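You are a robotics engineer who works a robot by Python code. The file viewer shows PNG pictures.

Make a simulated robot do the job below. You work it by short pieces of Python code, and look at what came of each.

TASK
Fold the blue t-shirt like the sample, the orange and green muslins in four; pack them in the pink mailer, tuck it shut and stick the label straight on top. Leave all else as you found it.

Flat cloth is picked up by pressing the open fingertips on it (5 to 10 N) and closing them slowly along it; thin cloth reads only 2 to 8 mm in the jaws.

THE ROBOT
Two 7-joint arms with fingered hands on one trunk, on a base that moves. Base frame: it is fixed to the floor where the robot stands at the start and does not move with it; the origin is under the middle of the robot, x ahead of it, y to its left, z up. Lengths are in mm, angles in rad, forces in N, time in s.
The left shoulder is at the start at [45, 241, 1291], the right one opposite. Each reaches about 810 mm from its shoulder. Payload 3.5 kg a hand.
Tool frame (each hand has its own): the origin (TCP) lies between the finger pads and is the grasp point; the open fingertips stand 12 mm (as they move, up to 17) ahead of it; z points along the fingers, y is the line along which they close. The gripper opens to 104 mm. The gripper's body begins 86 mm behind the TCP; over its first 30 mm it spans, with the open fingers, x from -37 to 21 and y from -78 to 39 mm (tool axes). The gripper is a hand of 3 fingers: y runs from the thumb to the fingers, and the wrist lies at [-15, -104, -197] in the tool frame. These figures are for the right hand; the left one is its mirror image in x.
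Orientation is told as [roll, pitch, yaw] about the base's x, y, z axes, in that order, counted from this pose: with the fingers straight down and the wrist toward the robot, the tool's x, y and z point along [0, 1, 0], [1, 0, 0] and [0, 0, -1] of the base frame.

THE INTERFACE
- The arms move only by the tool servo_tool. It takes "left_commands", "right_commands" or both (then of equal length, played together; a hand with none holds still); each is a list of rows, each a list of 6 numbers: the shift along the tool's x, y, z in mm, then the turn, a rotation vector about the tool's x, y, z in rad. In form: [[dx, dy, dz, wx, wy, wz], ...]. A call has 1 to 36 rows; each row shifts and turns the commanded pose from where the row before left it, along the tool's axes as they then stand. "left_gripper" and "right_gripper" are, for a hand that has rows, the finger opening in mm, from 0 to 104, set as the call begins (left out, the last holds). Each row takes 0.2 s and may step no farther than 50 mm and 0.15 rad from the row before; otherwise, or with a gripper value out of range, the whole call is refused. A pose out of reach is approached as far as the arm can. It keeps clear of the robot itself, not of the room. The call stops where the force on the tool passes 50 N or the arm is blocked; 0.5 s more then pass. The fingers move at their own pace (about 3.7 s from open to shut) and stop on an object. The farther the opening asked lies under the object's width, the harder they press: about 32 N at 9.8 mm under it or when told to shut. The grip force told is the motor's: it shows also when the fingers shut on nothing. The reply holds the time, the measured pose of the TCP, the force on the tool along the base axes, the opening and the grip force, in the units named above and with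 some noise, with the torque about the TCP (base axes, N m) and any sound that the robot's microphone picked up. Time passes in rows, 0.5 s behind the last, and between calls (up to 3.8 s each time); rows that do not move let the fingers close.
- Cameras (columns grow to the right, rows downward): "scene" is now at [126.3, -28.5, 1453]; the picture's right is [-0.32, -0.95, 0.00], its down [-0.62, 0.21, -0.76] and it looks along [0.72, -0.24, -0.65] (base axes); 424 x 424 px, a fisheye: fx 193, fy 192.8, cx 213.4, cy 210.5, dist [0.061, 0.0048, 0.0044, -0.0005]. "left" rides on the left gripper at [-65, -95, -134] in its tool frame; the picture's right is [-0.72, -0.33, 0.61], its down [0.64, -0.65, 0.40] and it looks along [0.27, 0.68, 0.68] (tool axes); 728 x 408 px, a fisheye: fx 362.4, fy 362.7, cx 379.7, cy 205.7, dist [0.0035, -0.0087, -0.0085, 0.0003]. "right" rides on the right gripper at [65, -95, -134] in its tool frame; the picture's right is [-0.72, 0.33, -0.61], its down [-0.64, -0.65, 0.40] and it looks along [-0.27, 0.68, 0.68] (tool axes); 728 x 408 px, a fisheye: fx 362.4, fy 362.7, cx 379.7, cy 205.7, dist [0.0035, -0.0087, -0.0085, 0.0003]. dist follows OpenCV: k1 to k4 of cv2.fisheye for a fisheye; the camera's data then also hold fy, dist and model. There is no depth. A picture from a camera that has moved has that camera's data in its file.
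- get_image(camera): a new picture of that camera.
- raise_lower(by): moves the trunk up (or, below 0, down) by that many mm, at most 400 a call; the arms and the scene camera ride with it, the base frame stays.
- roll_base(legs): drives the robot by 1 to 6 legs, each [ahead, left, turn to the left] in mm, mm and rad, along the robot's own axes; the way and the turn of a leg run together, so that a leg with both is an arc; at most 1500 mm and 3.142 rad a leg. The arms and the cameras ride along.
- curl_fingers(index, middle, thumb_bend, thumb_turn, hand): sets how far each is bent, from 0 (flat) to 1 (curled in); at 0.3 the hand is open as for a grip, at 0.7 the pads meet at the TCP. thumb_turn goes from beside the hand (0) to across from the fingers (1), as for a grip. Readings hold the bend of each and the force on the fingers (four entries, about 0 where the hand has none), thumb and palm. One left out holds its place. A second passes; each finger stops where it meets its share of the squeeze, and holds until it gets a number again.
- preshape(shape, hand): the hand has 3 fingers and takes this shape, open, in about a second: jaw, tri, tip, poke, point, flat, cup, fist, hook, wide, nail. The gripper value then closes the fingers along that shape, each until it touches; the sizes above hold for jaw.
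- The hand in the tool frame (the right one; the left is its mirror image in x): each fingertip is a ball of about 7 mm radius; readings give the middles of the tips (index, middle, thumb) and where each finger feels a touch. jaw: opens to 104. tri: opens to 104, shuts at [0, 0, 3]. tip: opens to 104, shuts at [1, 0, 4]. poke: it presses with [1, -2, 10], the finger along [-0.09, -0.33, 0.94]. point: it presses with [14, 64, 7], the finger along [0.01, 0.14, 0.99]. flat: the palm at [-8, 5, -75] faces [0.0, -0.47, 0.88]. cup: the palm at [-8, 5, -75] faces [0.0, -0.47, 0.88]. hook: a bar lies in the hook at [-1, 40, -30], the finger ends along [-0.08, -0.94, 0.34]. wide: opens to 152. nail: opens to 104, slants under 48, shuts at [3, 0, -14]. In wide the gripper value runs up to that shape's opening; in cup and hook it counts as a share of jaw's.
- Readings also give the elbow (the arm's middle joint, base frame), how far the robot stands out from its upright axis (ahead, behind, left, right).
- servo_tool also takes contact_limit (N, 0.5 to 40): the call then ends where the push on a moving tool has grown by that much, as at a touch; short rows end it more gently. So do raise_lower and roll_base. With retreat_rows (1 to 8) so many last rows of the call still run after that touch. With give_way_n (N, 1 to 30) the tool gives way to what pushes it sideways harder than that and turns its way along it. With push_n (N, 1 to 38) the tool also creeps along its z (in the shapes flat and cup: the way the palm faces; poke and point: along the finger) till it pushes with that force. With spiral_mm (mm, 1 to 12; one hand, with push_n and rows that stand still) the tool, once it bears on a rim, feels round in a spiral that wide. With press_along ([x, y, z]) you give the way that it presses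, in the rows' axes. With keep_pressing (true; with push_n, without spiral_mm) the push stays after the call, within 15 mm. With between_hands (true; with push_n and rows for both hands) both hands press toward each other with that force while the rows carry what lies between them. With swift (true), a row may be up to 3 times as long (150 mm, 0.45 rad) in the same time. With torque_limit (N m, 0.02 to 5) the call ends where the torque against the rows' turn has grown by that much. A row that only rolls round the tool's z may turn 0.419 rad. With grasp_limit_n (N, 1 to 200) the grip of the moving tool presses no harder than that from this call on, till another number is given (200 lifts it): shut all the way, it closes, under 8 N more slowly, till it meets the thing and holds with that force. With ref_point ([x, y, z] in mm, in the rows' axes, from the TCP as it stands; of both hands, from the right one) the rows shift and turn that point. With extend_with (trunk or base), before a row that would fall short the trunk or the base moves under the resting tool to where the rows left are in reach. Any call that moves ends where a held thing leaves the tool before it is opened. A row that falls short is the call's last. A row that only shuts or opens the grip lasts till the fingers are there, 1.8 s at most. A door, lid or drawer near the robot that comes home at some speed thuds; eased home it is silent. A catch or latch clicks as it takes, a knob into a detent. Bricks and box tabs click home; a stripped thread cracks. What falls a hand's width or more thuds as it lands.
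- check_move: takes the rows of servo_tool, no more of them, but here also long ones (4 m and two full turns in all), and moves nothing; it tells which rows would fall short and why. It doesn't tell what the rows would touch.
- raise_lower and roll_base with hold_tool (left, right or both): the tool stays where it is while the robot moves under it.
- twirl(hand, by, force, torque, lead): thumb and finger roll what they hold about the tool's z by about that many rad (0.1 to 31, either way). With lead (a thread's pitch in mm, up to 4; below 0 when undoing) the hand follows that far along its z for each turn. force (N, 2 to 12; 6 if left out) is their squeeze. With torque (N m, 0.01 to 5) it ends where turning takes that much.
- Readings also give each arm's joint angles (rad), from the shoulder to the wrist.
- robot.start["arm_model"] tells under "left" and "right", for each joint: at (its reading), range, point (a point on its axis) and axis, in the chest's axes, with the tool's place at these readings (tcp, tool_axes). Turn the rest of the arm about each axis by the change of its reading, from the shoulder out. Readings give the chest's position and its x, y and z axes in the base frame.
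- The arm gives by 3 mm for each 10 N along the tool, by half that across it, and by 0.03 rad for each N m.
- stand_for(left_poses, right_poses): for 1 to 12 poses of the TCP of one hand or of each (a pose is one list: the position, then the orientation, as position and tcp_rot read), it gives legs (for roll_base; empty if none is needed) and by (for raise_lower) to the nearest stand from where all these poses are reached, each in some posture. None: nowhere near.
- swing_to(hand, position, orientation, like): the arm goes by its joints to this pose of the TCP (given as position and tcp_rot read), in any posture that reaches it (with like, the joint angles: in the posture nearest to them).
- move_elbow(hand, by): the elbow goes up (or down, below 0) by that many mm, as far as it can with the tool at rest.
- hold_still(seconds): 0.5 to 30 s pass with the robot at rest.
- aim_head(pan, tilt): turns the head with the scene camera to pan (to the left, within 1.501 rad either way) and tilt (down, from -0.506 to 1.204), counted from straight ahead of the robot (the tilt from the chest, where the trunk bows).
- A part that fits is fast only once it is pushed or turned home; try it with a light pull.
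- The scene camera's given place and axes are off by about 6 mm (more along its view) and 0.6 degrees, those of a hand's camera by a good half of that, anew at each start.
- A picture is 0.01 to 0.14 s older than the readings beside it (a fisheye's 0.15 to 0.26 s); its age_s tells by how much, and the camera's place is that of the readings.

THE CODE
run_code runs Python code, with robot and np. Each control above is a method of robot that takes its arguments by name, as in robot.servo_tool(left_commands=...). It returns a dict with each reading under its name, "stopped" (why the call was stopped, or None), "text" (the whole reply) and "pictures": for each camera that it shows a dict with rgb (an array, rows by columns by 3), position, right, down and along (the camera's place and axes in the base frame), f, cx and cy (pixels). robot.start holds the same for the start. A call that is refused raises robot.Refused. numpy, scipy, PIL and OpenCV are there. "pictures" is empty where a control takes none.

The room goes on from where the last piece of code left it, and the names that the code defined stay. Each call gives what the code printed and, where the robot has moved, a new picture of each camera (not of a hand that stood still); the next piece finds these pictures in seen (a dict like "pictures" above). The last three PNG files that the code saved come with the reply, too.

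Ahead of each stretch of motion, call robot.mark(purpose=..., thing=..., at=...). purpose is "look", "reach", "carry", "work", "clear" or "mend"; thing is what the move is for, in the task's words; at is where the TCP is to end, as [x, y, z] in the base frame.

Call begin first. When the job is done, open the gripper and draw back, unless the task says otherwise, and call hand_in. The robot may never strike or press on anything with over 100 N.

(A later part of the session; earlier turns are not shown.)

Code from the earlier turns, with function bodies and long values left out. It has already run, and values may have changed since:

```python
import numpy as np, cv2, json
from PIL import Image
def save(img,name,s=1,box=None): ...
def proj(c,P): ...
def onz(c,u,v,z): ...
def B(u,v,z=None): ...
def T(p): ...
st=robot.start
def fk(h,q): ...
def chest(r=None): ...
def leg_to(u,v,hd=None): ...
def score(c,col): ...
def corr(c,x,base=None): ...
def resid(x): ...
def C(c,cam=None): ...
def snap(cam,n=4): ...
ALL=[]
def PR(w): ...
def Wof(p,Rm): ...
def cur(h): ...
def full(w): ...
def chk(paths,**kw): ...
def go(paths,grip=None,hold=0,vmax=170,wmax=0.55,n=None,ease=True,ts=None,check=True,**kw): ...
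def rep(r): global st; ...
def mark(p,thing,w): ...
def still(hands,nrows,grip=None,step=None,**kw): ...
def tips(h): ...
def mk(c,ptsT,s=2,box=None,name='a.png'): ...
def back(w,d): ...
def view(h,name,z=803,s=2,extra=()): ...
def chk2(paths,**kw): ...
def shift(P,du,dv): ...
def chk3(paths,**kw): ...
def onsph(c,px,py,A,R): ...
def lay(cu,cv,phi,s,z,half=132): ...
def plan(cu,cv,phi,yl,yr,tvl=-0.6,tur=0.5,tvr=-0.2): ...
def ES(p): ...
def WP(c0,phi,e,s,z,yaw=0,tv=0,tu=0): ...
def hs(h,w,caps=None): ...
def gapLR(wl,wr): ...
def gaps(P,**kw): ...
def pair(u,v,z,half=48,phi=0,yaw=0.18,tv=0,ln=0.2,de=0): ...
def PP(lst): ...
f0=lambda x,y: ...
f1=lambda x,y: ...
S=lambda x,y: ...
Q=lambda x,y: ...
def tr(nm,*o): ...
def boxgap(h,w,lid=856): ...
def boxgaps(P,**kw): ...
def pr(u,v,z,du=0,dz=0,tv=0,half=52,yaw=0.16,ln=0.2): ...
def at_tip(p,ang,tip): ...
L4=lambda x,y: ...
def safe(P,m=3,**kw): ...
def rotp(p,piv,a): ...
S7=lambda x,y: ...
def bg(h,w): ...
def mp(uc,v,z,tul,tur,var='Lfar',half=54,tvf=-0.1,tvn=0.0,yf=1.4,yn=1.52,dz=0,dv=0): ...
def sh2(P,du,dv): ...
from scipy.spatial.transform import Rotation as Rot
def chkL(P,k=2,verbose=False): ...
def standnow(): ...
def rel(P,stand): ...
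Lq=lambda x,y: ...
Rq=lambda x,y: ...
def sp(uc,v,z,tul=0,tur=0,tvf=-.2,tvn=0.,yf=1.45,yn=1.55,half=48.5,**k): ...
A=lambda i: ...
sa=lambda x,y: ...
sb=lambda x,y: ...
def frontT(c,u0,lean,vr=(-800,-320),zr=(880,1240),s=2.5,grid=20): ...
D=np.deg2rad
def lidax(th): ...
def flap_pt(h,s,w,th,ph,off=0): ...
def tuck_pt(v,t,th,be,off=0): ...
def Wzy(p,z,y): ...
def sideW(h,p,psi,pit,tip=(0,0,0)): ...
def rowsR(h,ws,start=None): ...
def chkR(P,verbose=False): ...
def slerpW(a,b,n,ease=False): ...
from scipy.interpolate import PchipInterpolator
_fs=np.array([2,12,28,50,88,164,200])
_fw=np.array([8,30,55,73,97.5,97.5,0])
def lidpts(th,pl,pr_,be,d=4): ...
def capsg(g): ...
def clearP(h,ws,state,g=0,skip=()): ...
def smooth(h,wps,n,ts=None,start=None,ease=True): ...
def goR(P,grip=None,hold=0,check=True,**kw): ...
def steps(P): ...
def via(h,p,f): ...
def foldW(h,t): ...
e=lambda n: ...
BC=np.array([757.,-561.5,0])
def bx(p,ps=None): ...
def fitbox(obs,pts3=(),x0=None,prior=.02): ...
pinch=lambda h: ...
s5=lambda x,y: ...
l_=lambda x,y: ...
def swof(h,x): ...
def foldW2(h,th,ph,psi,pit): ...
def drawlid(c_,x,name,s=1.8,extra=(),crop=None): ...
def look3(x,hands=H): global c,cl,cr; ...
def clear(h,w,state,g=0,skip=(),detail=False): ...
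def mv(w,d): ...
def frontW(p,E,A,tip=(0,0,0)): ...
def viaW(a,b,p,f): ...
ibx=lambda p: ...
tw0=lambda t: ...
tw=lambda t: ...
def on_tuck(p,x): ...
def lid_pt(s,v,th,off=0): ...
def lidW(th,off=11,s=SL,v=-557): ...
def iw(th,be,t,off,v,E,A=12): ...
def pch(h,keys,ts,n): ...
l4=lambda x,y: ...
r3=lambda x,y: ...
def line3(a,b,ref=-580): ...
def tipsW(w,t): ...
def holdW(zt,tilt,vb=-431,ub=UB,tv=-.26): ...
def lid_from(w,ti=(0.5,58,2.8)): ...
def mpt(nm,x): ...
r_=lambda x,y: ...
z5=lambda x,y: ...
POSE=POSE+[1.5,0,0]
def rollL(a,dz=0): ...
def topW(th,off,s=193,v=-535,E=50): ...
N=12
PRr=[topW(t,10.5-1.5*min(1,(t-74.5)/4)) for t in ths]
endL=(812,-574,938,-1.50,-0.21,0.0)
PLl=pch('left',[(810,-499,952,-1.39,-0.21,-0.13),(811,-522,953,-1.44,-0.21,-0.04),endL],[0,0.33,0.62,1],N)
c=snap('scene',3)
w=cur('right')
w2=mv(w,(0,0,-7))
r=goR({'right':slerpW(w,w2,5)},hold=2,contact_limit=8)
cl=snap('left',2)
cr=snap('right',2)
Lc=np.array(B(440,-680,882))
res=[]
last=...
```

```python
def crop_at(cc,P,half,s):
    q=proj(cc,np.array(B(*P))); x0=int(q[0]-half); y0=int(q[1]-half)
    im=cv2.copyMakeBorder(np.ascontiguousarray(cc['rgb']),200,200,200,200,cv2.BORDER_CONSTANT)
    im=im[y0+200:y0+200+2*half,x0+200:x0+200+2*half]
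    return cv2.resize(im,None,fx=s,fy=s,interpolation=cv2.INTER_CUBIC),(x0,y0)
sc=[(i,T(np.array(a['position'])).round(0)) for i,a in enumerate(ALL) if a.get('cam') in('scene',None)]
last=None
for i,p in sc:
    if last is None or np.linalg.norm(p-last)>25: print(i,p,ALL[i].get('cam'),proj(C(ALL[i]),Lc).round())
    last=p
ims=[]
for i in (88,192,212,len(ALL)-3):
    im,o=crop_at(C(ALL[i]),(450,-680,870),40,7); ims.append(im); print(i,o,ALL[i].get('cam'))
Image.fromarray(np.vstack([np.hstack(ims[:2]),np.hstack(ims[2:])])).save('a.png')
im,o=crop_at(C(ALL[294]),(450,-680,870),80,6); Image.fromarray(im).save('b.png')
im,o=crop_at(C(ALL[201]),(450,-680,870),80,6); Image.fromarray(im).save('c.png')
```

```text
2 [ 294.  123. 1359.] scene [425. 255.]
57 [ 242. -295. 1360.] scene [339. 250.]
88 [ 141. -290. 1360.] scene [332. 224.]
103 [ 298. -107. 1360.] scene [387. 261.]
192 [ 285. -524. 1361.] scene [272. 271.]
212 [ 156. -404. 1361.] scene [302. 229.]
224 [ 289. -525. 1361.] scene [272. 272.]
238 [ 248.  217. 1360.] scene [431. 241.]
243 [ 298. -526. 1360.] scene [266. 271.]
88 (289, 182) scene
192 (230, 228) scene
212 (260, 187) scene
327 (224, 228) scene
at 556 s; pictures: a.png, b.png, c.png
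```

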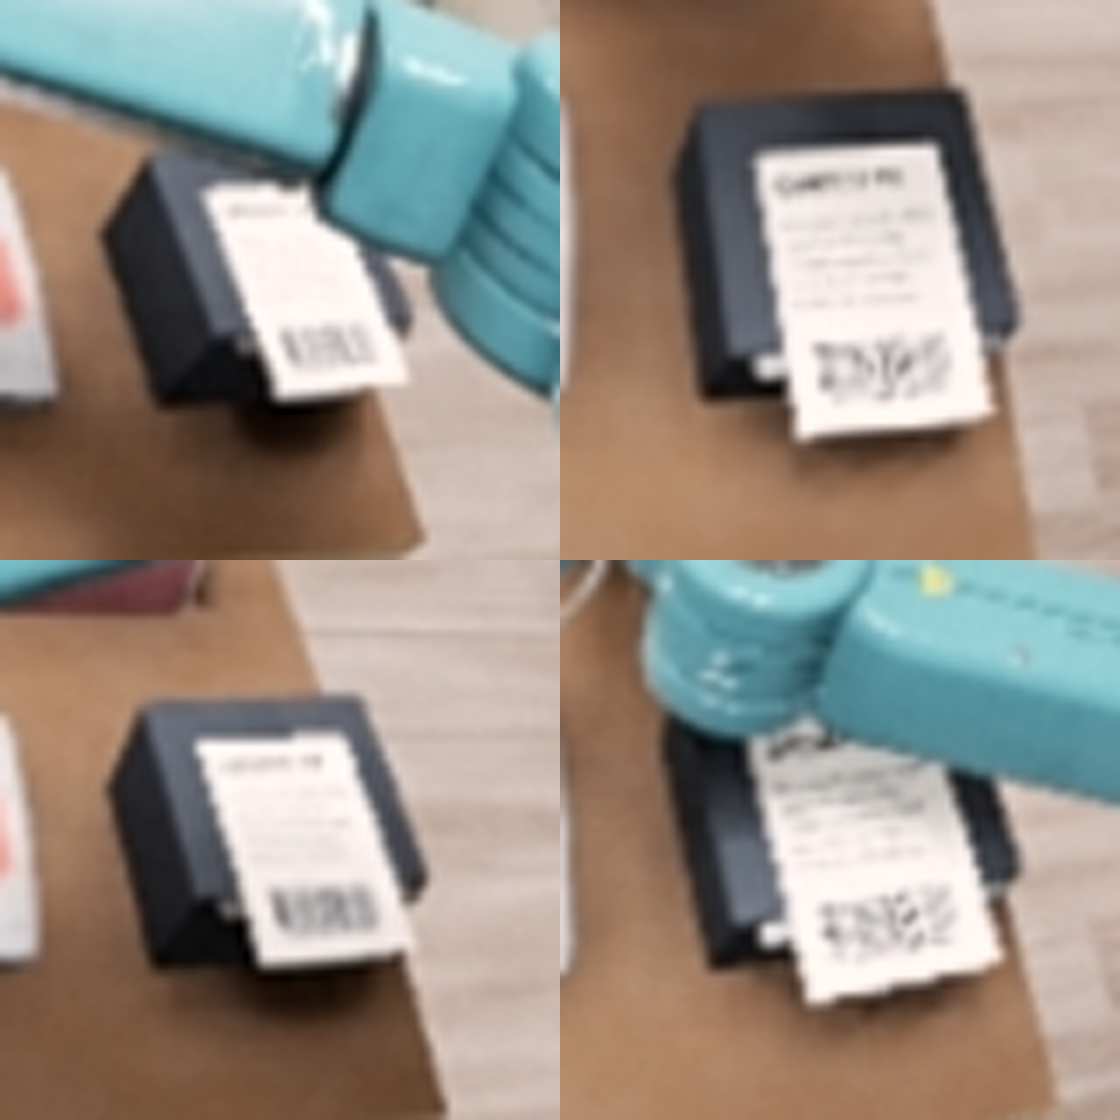

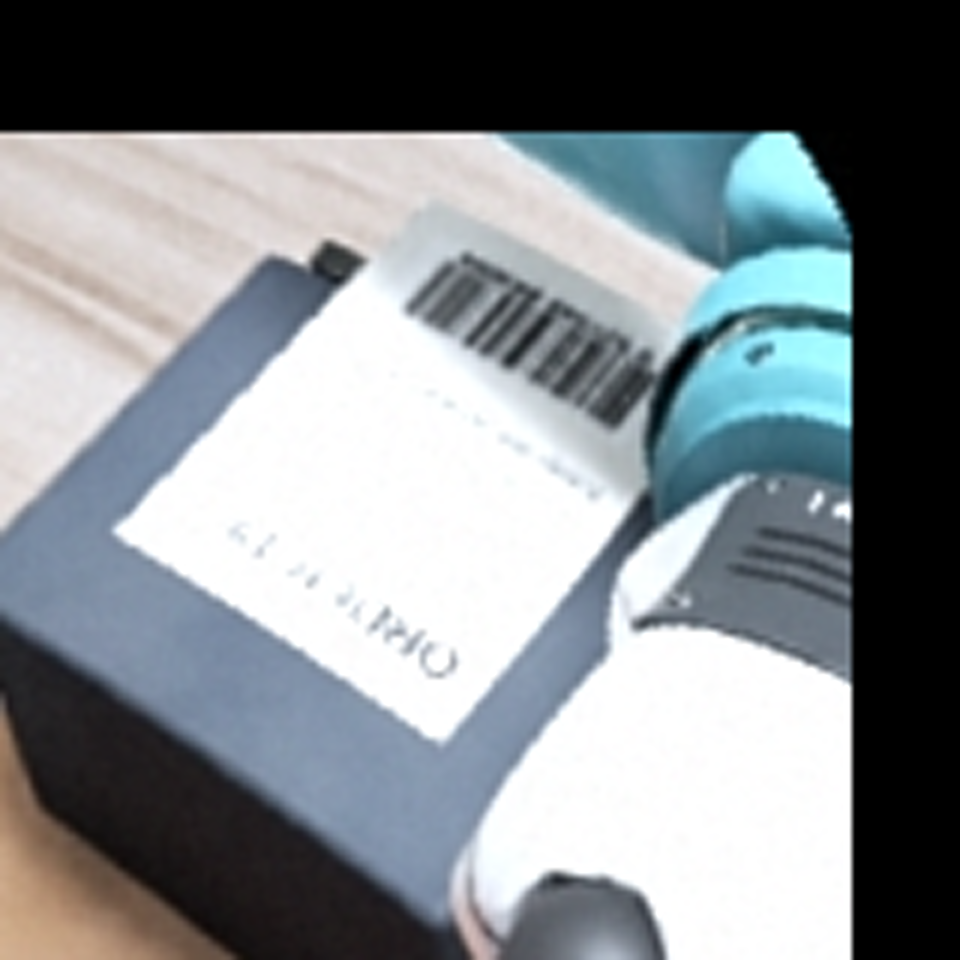

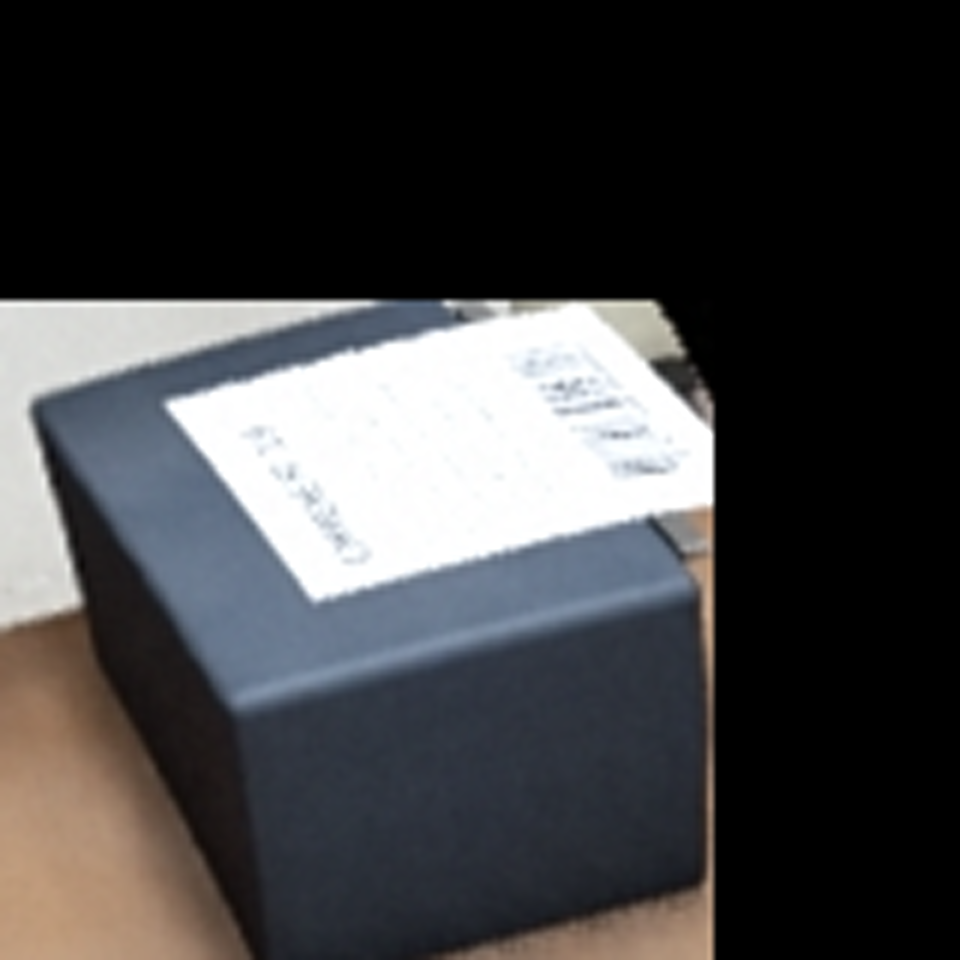

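```python
def mk(i,P,half,s,ox=0,oy=0):
    cc=C(ALL[i]); _,o=crop_at(cc,P,half,s)
    return lambda x,y:(cc,o[0]+(x-ox+.5)/s-.5,o[1]+(y-oy+.5)/s-.5)
P0=(450,-680,870)
m88=mk(88,P0,40,7); m192=mk(192,P0,40,7,560,0); m212=mk(212,P0,40,7,0,560); m327=mk(327,P0,40,7,560,560); m294=mk(294,P0,80,6); m201=mk(201,P0,80,6)
FL=tr('FL',m192(755,152),m212(195,740),m88(202,188),m294(443,745),m201(313,602))
FR=tr('FR',m192(940,143),m212(348,731),m294(112,530),m201(165,402))
NR=tr('NR',m192(997,411),m212(418,948),m88(410,383),m294(430,198),m327(1002,962))
NL=tr('NL',m192(797,441),m212(258,968),m88(275,400),m327(808,1005))
tr('FL hand',m294(443,745),m201(313,602)); tr('FR hand',m294(112,530),m201(165,402))
tr('pr far-left top',m192(698,95),m212(142,700),m201(235,712),m294(445,935))
tr('pr near-left top',m192(735,368),m212(198,902),m201(697,585))
tr('pr near-right top',m192(1020,330),m212(428,888),m294(272,255))
tr('pr near-left bottom',m192(703,400),m212(152,968),m201(703,882))
tr('bar left near',m192(757,381),m212(222,915),m201(683,558))
for nm,o in (('FL',[m192(755,152),m294(443,745),m201(313,602)]),('FR',[m192(940,143),m294(112,530),m201(165,402)]),('NL',[m192(797,441),m212(258,968),m327(808,1005)]),('NR',[m192(997,411),m294(430,198),m201(590,300)])):
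    print(nm,[T(onz(*x,883)).round(1).tolist() for x in o])
```

```text
FL [ 506.3 -647.9  875.9] [1.3 1.  1.4 0.6 1.1]
FR [ 509.1 -727.3  875.6] [1.  2.2 1.2 1.4]
NR [ 394.5 -731.2  873.9] [1.8 0.2 0.5 0.6 0.8]
NL [ 390.8 -653.8  869.8] [0.5 0.8 0.3 0.1]
FL hand [ 505.5 -647.9  874.7] [0. 0.]
FR hand [ 508.3 -727.   874.2] [0.2 0.2]
pr far-left top [ 532.4 -626.4  873.1] [2.9 0.5 1.7 1.3]
pr near-left top [ 421.9 -632.6  871.1] [2.3 1.8 1.4]
pr near-right top [ 427.7 -749.9  870.1] [0.4 1.3 1.1]
pr near-left bottom [ 424.6 -631.8  802.2] [1.  0.6 0.9]
bar left near [ 417.6 -643.1  868.1] [2.9 0.7 2.9]
FL [[504.0, -647.1, 883.0], [510.0, -643.5, 883.0], [508.8, -636.8, 883.0]]
FR [[505.2, -725.2, 883.0], [513.2, -720.1, 883.0], [511.5, -712.7, 883.0]]
NL [[387.7, -650.8, 883.0], [384.6, -646.4, 883.0], [388.2, -650.5, 883.0]]
NR [[393.5, -729.0, 883.0], [402.5, -723.3, 883.0], [398.3, -717.2, 883.0]]
at 556 s; pictures: none, as the robot has not moved
```

```python
for x in capsg(0): print(x)
am=robot.start['arm_model']['right']
print(am if not isinstance(am,dict) else {k:(v if k!='joints' else [(j['range'],j['at']) for j in v]) for k,v in am.items()})
```

```text
[array([1., 7., 2.]), array([  3.,  32., -40.]), 8]
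[array([  3.,  32., -40.]), array([  2.,  26., -92.]), 13]
[array([-14.,  30., -55.]), array([-14.,  26., -92.]), 13]
[array([ 0., -8.,  2.]), array([  0., -35., -35.]), 9]
[array([  0., -35., -35.]), array([ -3., -52., -90.]), 22]
[array([  -8.,    8., -100.]), array([ -12.,  -70., -160.]), 31]
[array([  -8.,  -45., -105.]), array([ -12.,  -70., -160.]), 31]
[array([ -15., -104., -197.]), array([ -15., -104., -197.]), 55]
[array([  68., -102., -141.]), array([  68., -102., -141.]), 22]
[array([  65., -100., -140.]), array([  15.,  -85., -165.]), 9]
{'at': [-0.0199, 0.95312, -0.04485, 2.10103, 0.67178, -1.17548, 0.48956], 'range': [[-1.15192, 2.96706], [-0.40143, 2.56563], [-2.56563, 2.56563], [0.03491, 2.51327], [-2.86234, 2.86234], [-2.00713, 2.00713], [-3.00197, 3.00197]], 'point': [[20.0, -173.5, 0.0], [20.0, -240.5, 0.0], [19.0, -314.3, -52.4], [45.2, -485.6, -176.3], [136.6, -466.7, -169.7], [300.7, -384.5, -123.5], [336.8, -384.4, -165.0]], 'axis': [[0.0, -1.0, 0.0], [-0.9998, 0.0, 0.0199], [-0.0115, -0.8152, -0.5791], [0.061, -0.5786, 0.8133], [0.8669, 0.4346, 0.2442], [0.3557, -0.8824, 0.3079], [0.6561, 0.0012, -0.7546]], 'slides': [False, False, False, False, False, False, False], 'tcp': [418.7, -369.1, -312.9], 'tool_axes': [[-0.001, 1.0, 0.0007], [0.9976, 0.0009, 0.0699], [0.0699, 0.0007, -0.9976]]}
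at 556 s; pictures: none, as the robot has not moved
```

```python
def pinW(p,E,A_,yaw=0.):
    Rb=Rot.from_euler('z',yaw); z=np.array([np.cos(E),0,-np.sin(E)]); y=np.array([np.sin(E),0,np.cos(E)])
    z=z*np.cos(A_)+np.array([0,1.,0])*np.sin(A_); z=Rb.apply(z); y=Rb.apply(y)
    return Wzy(np.array(p)-3*z,z,y)
def rowsLong(h,ws,k=3):
    L=[cur(h)]
    for w in ws: L+=slerpW(L[-1],w,k)
    return rowsR(h,L[1:])
def chkS(h,ws,k=3,n=300):
    t=robot.check_move(**{h+'_commands':rowsLong(h,ws,k)})['text']
    return 'ok' if 'fall short' not in t else t[:n]
for E_ in (0,10,20):
  for A_ in (0,20,40,60,80):
    pk=pinW((402,-691,874),D(E_),D(A_),D(2)); pre=back(pk,35)
    mid=pinW((520,-720,990),D(30),D((A_+12)/2),0)
    print(E_,A_,chkS('right',[mv(cur('right'),(-40,0,40)),mid,mv(pre,(0,0,60)),pre,pk],n=420).replace('\n',' '))
```

```text
0 0 ok
0 20 ok
0 40 ok
0 60 ok
0 80 ok
10 0 ok
10 20 ok
10 40 ok
10 60 ok
10 80 ok
20 0 ok
20 20 ok
20 40 ok
20 60 ok
20 80 ok
at 556 s; pictures: scene
```

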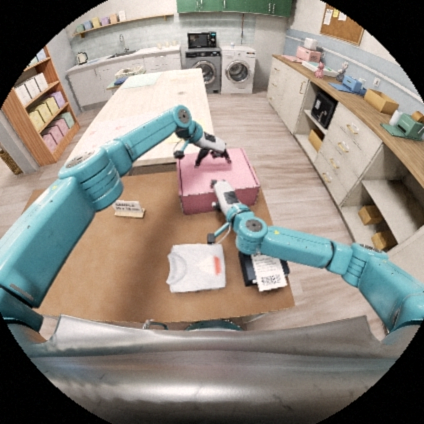

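```python
def clr2(h,w,g=0,pose=None,label=True):
    pose=POSE if pose is None else pose
    s=hs(h,w,capsg(g)); pw=s[:,:3]
    p=BC+Rot.from_euler('z',-pose[2]).apply(pw-BC-np.array([pose[0],pose[1],0]))
    db=lambda p,lo,hi:(np.linalg.norm(np.maximum(np.maximum(np.array(lo)-p,p-np.array(hi)),0),axis=1)-s[:,3]).min()
    o=dict(box=db(p,(649,-696,800),(862,-428,911)),printer=db(pw,(415,-752,800),(536,-624,874)),table=db(pw,(340,-750,770),(933,385,800.5)),shirt=db(pw,(420,-580,800),(582,-400,825)),sign=db(pw,(690,-310,800),(755,-180,872)))
    if label: o['label']=db(pw,(390,-732,871),(508,-648,876))
    return o
def clrP(h,ws,g=0,poses=None,label=True):
    r=[clr2(h,w,g,None if poses is None else poses[i],label) for i,w in enumerate(ws)]
    return {k:int(min(x[k] for x in r)) for k in r[0]}
def pchS(start,keys,ts,n):
    PRs=[PR(full(w)) for w in [start]+list(keys)]; p=np.array([a for a,_ in PRs]); Ra=PRs[0][1]; rv=np.array([Rot.from_matrix(Ra.T@b).as_rotvec() for _,b in PRs])
    t=np.linspace(0,1,n+1)[1:]
    return [Wof(a,Ra@Rot.from_rotvec(b).as_matrix()) for a,b in zip(PchipInterpolator(ts,p)(t),PchipInterpolator(ts,rv)(t))]
wl=cur('left'); wr=cur('right')
L1=np.r_[wl[:2],909,wl[3],wl[4],0.014]
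R1=mv(wr,(-8,-3,24))
P1=pinW((350,-706,888),D(12),D(20),D(2))
Rpath=pchS(R1,[pinW((610,-610,975),D(46),D(14),0),pinW((440,-690,975),D(32),D(18),0),pinW((362,-706,935),D(20),D(20),D(2)),P1],[0,0.3,0.62,0.83,1],22)
print(clrP('right',Rpath,45),[int(clr2('right',w,45)['box']) for w in Rpath[:6]])
print(clr2('right',P1,104))
print(chkR({'right':[R1]+Rpath}), steps('right',[R1]+Rpath) if 0 else '')
rows=np.array(rowsR('right',Rpath,R1)); print(np.linalg.norm(rows[:,:3],axis=1).max(),np.linalg.norm(rows[:,3:],axis=1).max())
print(robot.check_move(right_commands=rowsR('right',[R1]+Rpath))['text'])
```

```text
{'box': 33, 'printer': 60, 'table': 36, 'shirt': 90, 'sign': 257, 'label': 37} [33, 46, 59, 73, 87, 99]
{'box': np.float64(347.13254199562283), 'printer': np.float64(69.37376402331364), 'table': np.float64(20.20206010434984), 'shirt': np.float64(142.82911215941337), 'sign': np.float64(511.3867955930491), 'label': np.float64(58.605235110652984)}
['right hand would fall short: row 12, 13 (row 12: joint 4 at its end (1 is at the shoulder); short by 20.0 mm and 0.017 rad; another posture of the arm reaches the last pose; with extend_with the robot looks for a place from which '] 
30.378799388342824 0.05106552638662324
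right hand would fall short: row 12, 13 (row 12: joint 4 at its end (1 is at the shoulder); short by 20.0 mm and 0.017 rad; another posture of the arm reaches the last pose; with extend_with the robot looks for a place from which the rows are in reach)
right fingertips at the last pose, as now bent (base frame): [[591.0, -526.0, 916.0], [555.0, -570.0, 894.0], [579.0, -532.0, 859.0]]
at 556 s; pictures: scene
```

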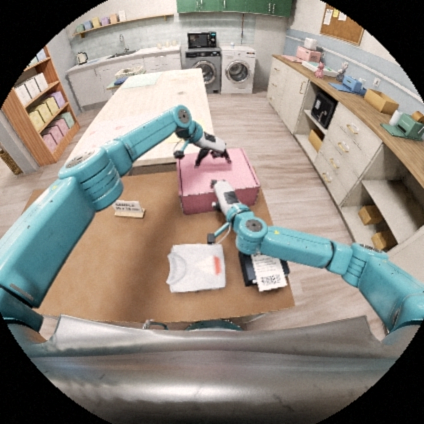

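```python
def mkR(start):
    return pchS(start,[pinW((615,-610,958),D(38),D(15),0),pinW((470,-690,945),D(22),D(20),0),pinW((368,-706,928),D(15),D(20),D(2)),P1],[0,0.28,0.58,0.83,1],20)
Rpath=mkR(R1)
print(clrP('right',Rpath,45),[int(clr2('right',w,45)['box']) for w in Rpath[:6]])
print(chkR({'right':[R1]+Rpath}))
rows=np.array(rowsR('right',Rpath,R1)); print(np.linalg.norm(rows[:,:3],axis=1).round(),np.linalg.norm(rows[:,3:],axis=1).max())
def rigid(w,du,dv,dyaw,cen):
    p,Rm=PR(full(w)); Rz=Rot.from_euler('z',dyaw).as_matrix(); c0=np.array(B(cen[0],cen[1],0))
    return Wof(np.array(B(cen[0]+du,cen[1]+dv,0))+Rz@(p-c0),Rz@Rm)
cen=(BC[0]+POSE[0],BC[1]+POSE[1]); print(cen)
tt=np.clip(np.linspace(0,1,21)[1:]/0.75,0,1); tt=tt*tt*(3-2*tt)
L1b=np.r_[wl[:2],913,L1[3:]]
Lpath=[rigid(L1b,-57*t,17*t,-POSE[2]*t,cen) for t in tt]
print(chkR({'left':[L1b]+Lpath,'right':[R1]+Rpath}),min(gapLR(a,b) for a,b in zip(Lpath,Rpath)),gapLR(L1,R1))
```

```text
{'box': 32, 'printer': 16, 'table': 36, 'shirt': 86, 'sign': 258, 'label': 9} [32, 44, 58, 72, 87, 101]
ok
[16. 17. 18. 18. 19. 21. 25. 29. 31. 30. 28. 24. 25. 25. 22. 17. 11. 12. 14. 15.] 0.05556958064035543
(np.float64(813.9836639531004), np.float64(-578.6401203192427))
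ok 80.57907099925366 72.21754368793651
at 556 s; pictures: scene
```

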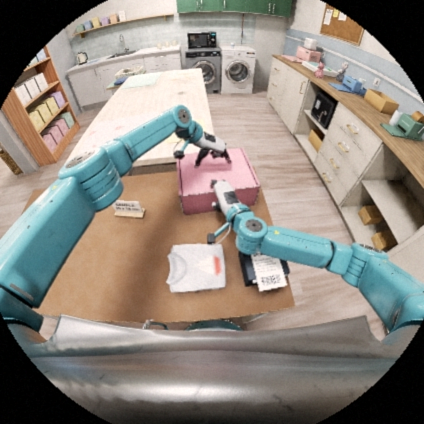

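```python
mark('reach','pink mailer',L1)
r=goR({'left':slerpW(cur('left'),L1,8),'right':slerpW(cur('right'),R1,8)},hold=1,contact_limit=6)
print(tips('left'))
cl=snap('left',2); cr=snap('right',2)
save(cl['rgb'],'l.png',1.6); save(cr['rgb'],'r.png',1.6)
```

```text
STOPPED: stopped in row 9 (left hand): the force on the tool changed by as much as was asked; the commanded pose now lies on the row's line, as far along as the tool got
  l [ 811.9 -574.8  915. ] ang[-1.5  -0.21  0.01] F[-1.2  0.7  1.8] gap 100.7 gf 0.1 ff [1.2, 0.0, 1.6]
  r [ 690.4 -565.3  920. ] ang[ 0.06 -0.69  0.26] F[ 1.8 -1.1  0. ] gap 44.8 gf 0.0 ff [0.0, 0.0, 0.0]
[[ 816.4 -632.5  912. ]
 [ 810.5 -571.3  962.8]
 [ 807.6 -515.2  913.1]]
at 558 s; pictures: scene, right, left, l.png, r.png
```

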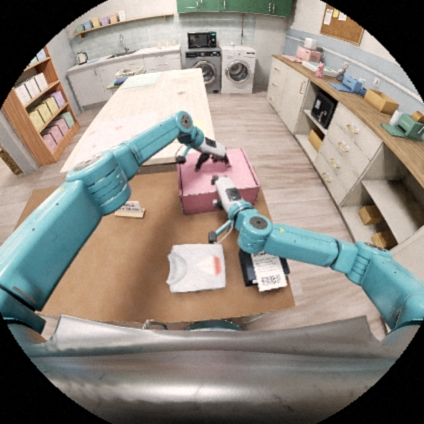

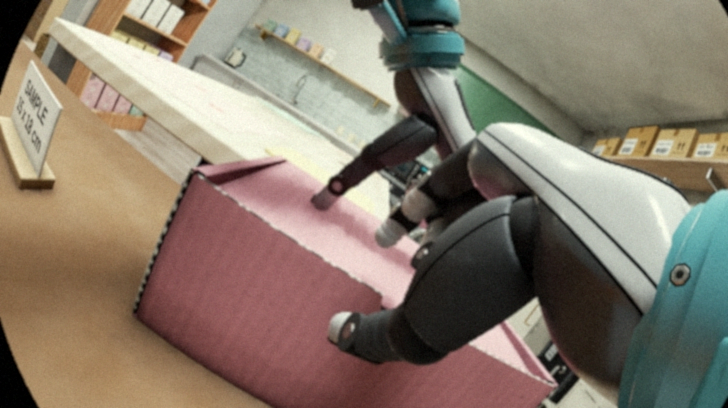

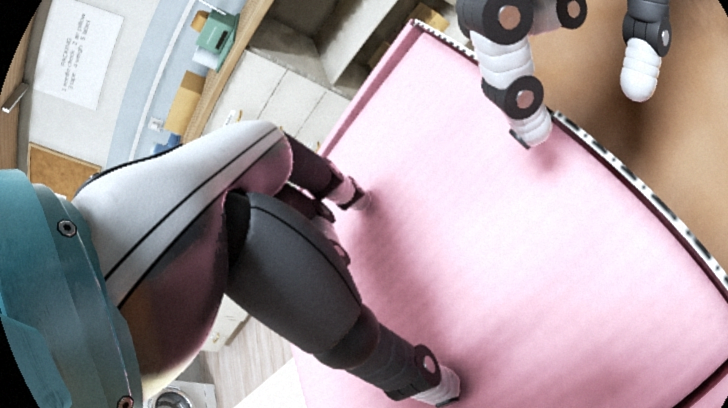

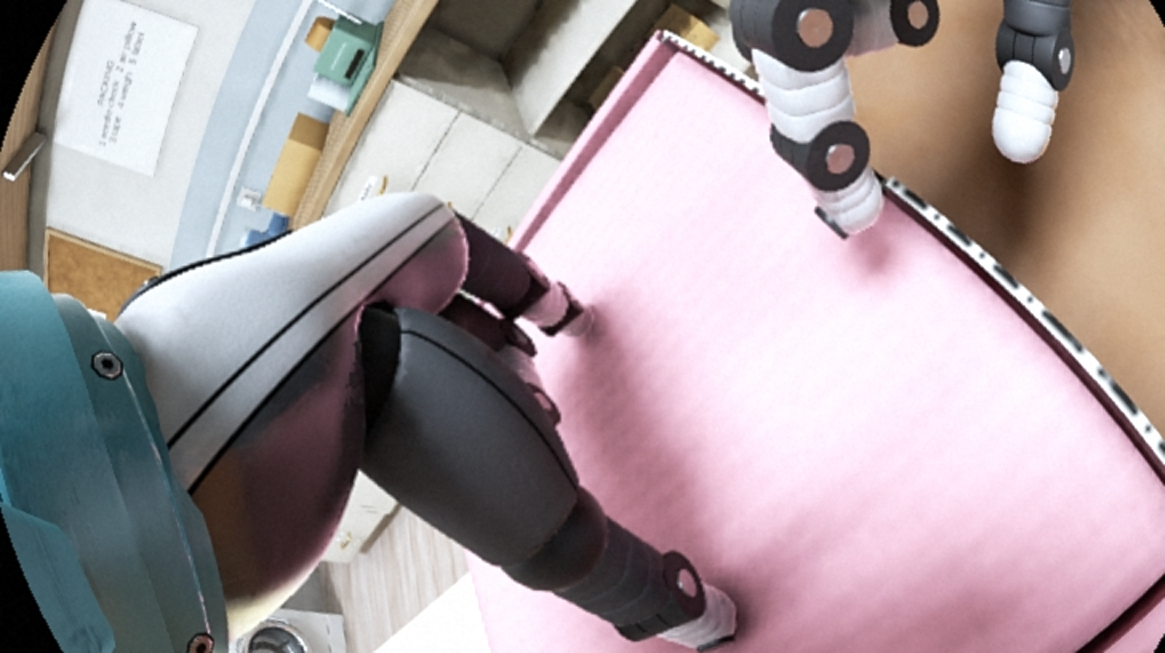

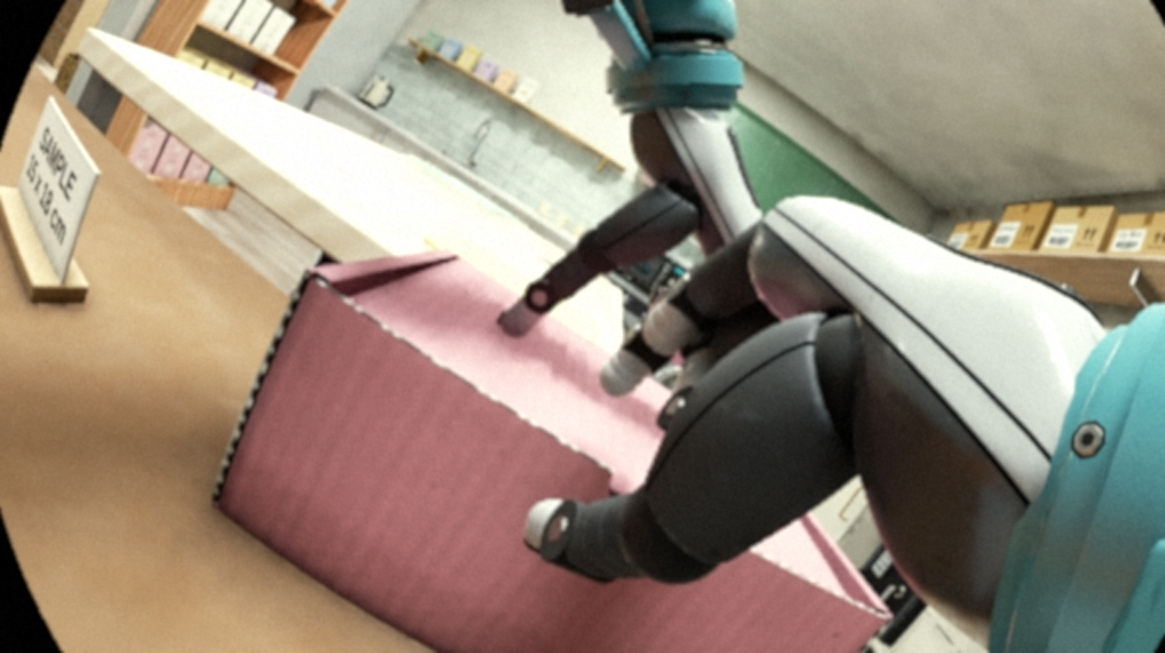

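```python
def mkR(start,n=20):
    return pchS(start,[pinW((612,-610,966),D(39),D(15),0),pinW((470,-690,956),D(22),D(20),0),pinW((362,-706,936),D(15),D(20),D(2)),P1],[0,0.28,0.58,0.83,1],n)
Rpath=mkR(cur('right'),22)
wl=cur('left')
tt=np.clip((np.arange(1,23)-3)/15,0,1); tt=tt*tt*(3-2*tt)
dz=-3.2*np.clip(np.arange(1,23)/2,0,1)
Lpath=[rigid(mv(wl,(0,0,d_)),-58*t,17*t,-POSE[2]*t,cen) for t,d_ in zip(tt,dz)]
poses=[POSE*(1-t) for t in tt]
print(clrP('right',Rpath,45,poses),chkR({'left':Lpath,'right':Rpath}),min(gapLR(a,b) for a,b in zip(Lpath,Rpath)))
if chkR({'left':Lpath,'right':Rpath})=='ok':
    mark('work','pink mailer',Lpath[-1])
    r=goR({'left':Lpath,'right':Rpath},hold=1)
    print(tips('left'), st['right_elbow'],T(st['right_elbow']).round(), st['right_joint angles'])
    cl=snap('left',2); cr=snap('right',3); c=snap('scene',3)
    save(cl['rgb'],'l.png',1.6); save(cr['rgb'],'r.png',1.6); save(c['rgb'],'s.png',5,box=(150,130,330,330))
```

```text
{'box': 31, 'printer': 27, 'table': 36, 'shirt': 86, 'sign': 257, 'label': 21} ok 80.33739619047932
  l [ 755.2 -557.8  913.7] ang[-1.58 -0.21 -0.  ] F[ 0.4 -0.5  4.4] gap 92.3 gf 0.0 ff [0.0, 0.0, 5.4]
  r [ 346.8 -707.3  888.7] ang[ 0.01 -1.36  0.39] F[ 2.5 -1.4 -0.9] gap 44.8 gf 0.0 ff [0.1, 0.1, 0.0]
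[[ 754.5 -616.8  911.3]
 [ 754.  -554.3  961.5]
 [ 754.8 -501.6  912.2]] [517.0, -860.0, 1025.1] [ 166. -990. 1025.] [0.082, 0.974, -1.662, 1.834, -2.238, -1.651, 2.4]
at 565 s; pictures: scene, right, left, l.png, r.png, s.png
```

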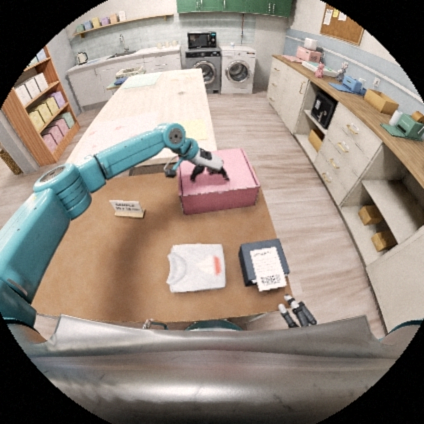

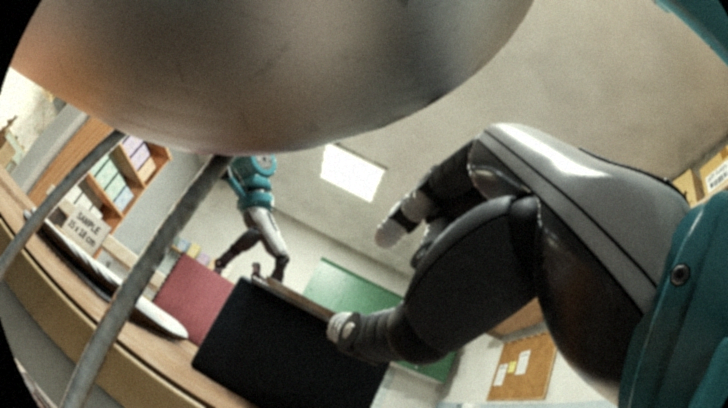

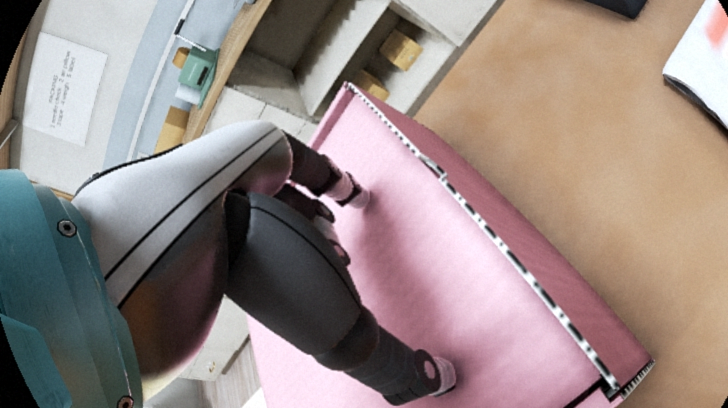

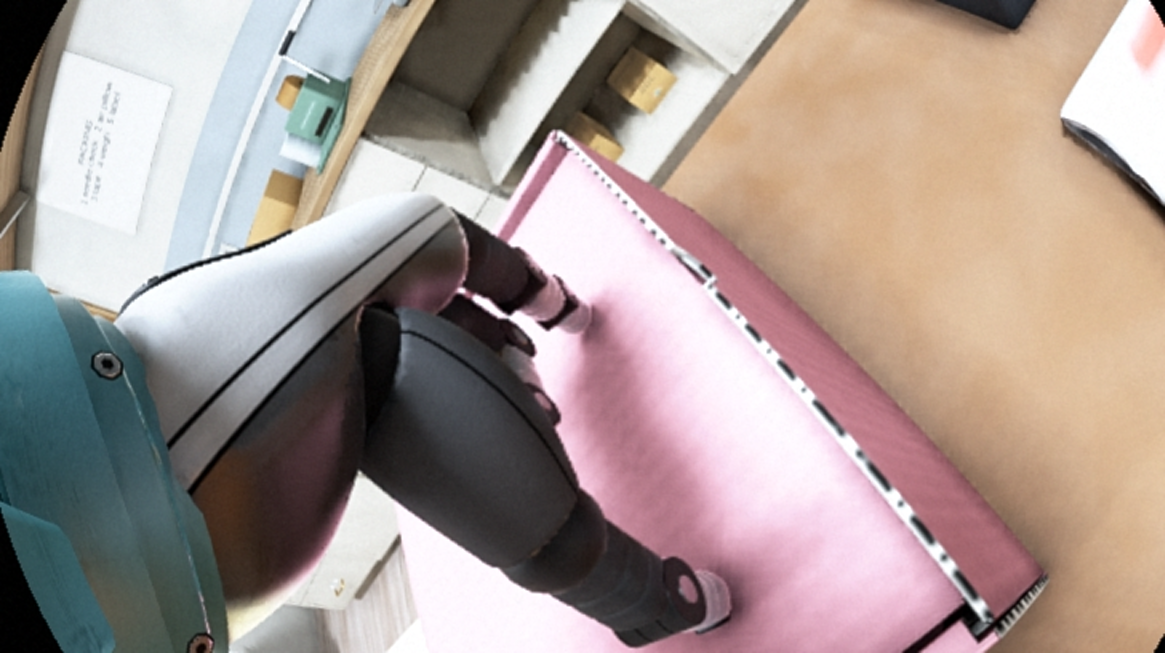

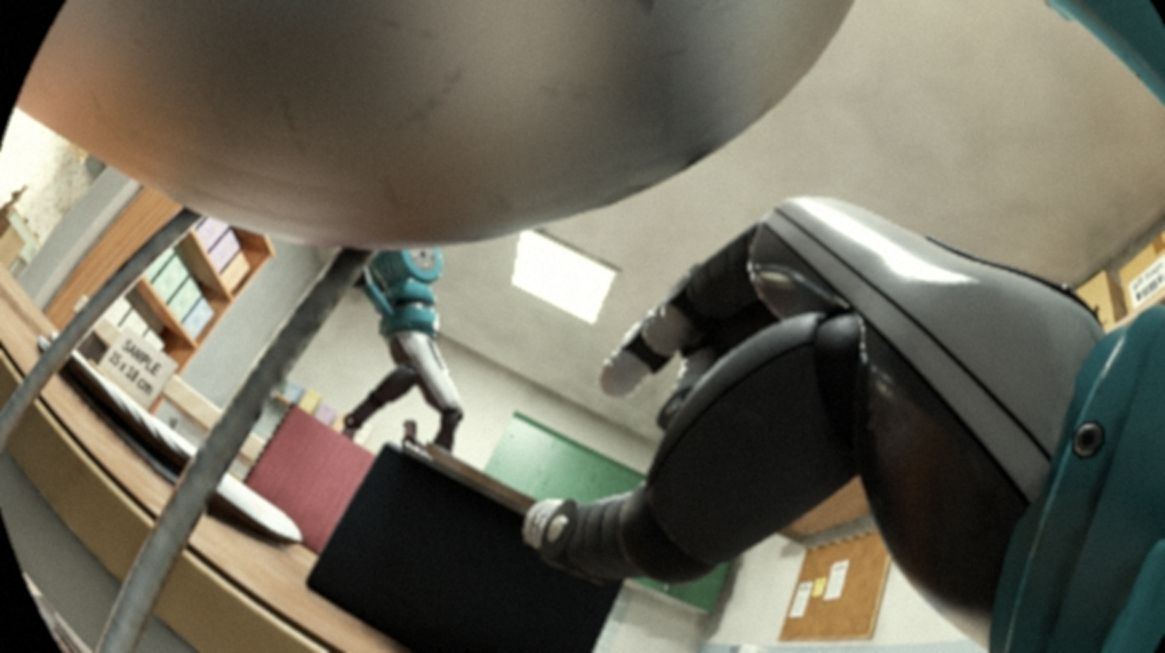

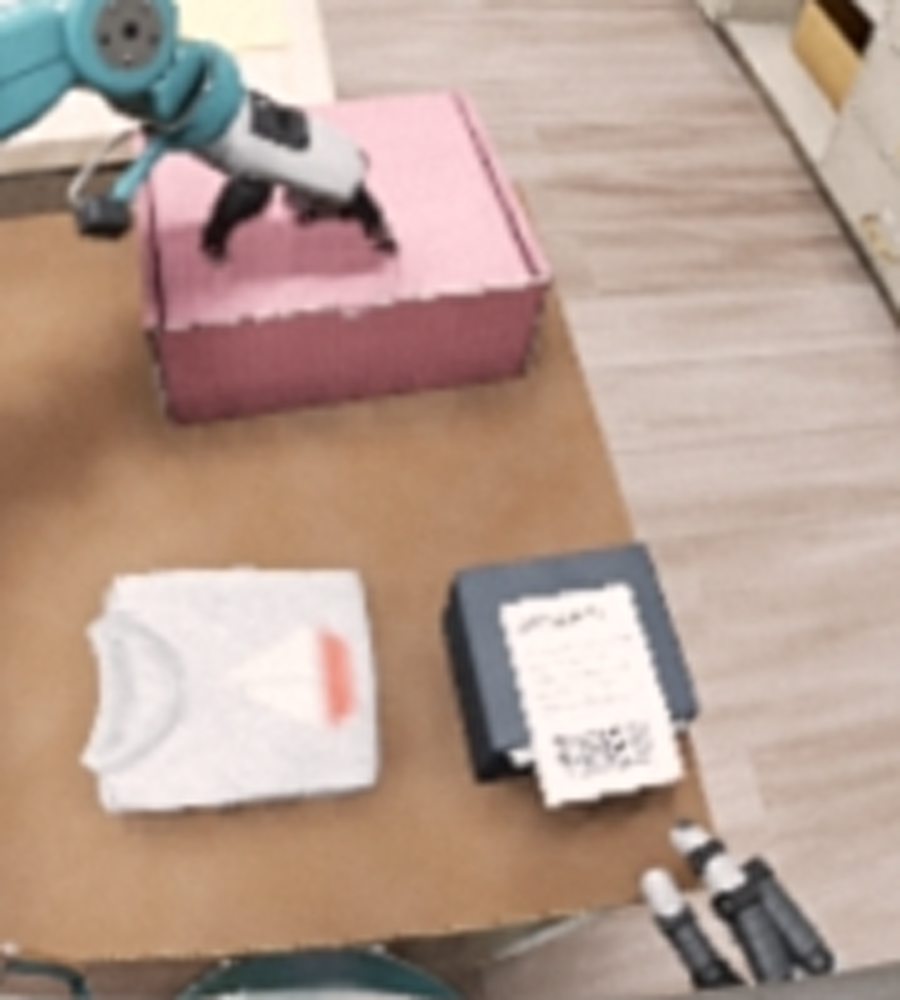

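```python
def over(cc,pts,name,s,box,lines=()):
    x0,y0,x1,y1=box; im=cv2.resize(np.ascontiguousarray(cc['rgb'][y0:y1,x0:x1]),None,fx=s,fy=s,interpolation=cv2.INTER_CUBIC)
    f=lambda p:(lambda q:(int(round((q[0]-x0+.5)*s-.5)),int(round((q[1]-y0+.5)*s-.5))))(proj(cc,np.array(B(*p))))
    for p in pts: cv2.drawMarker(im,f(p),(255,0,0),cv2.MARKER_CROSS,10)
    for pl in lines:
        for a,b in zip(pl,pl[1:]):
            for t in np.linspace(0,1,max(2,int(np.linalg.norm(np.array(b)-a)/6))): cv2.circle(im,f(np.array(a)+t*(np.array(b)-a)),1,(0,160,0),-1)
    if name: Image.fromarray(im).save(name)
    return im
LAB=np.array([(505.5,-648,874.5),(508.3,-727,874.5),(394,-731,874),(391,-652,874)])
cr=snap('right',6); g_=dict(cr); g_['rgb']=(255*(cr['rgb']/255.)**0.55).astype(np.uint8)
over(g_,list(LAB)+[(423,-631,872),(417,-643,870)],'r.png',7,(220,250,380,350))
rim=[bx(p) for p in ((649,-428,911),(649,-696,911),(862,-696,911),(862,-428,911),(649,-428,911))]
over(cl,[],'l.png',2.6,(290,60,690,408),[rim,[bx((649,-428,801)),bx((649,-696,801))]])
over(c,list(LAB)+list(tips('right')[[0,2]]),'s.png',6,(160,135,330,330),[rim,[bx((649,-428,801)),bx((649,-696,801))]])
```

```text
at 568 s; pictures: r.png, l.png, s.png
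```

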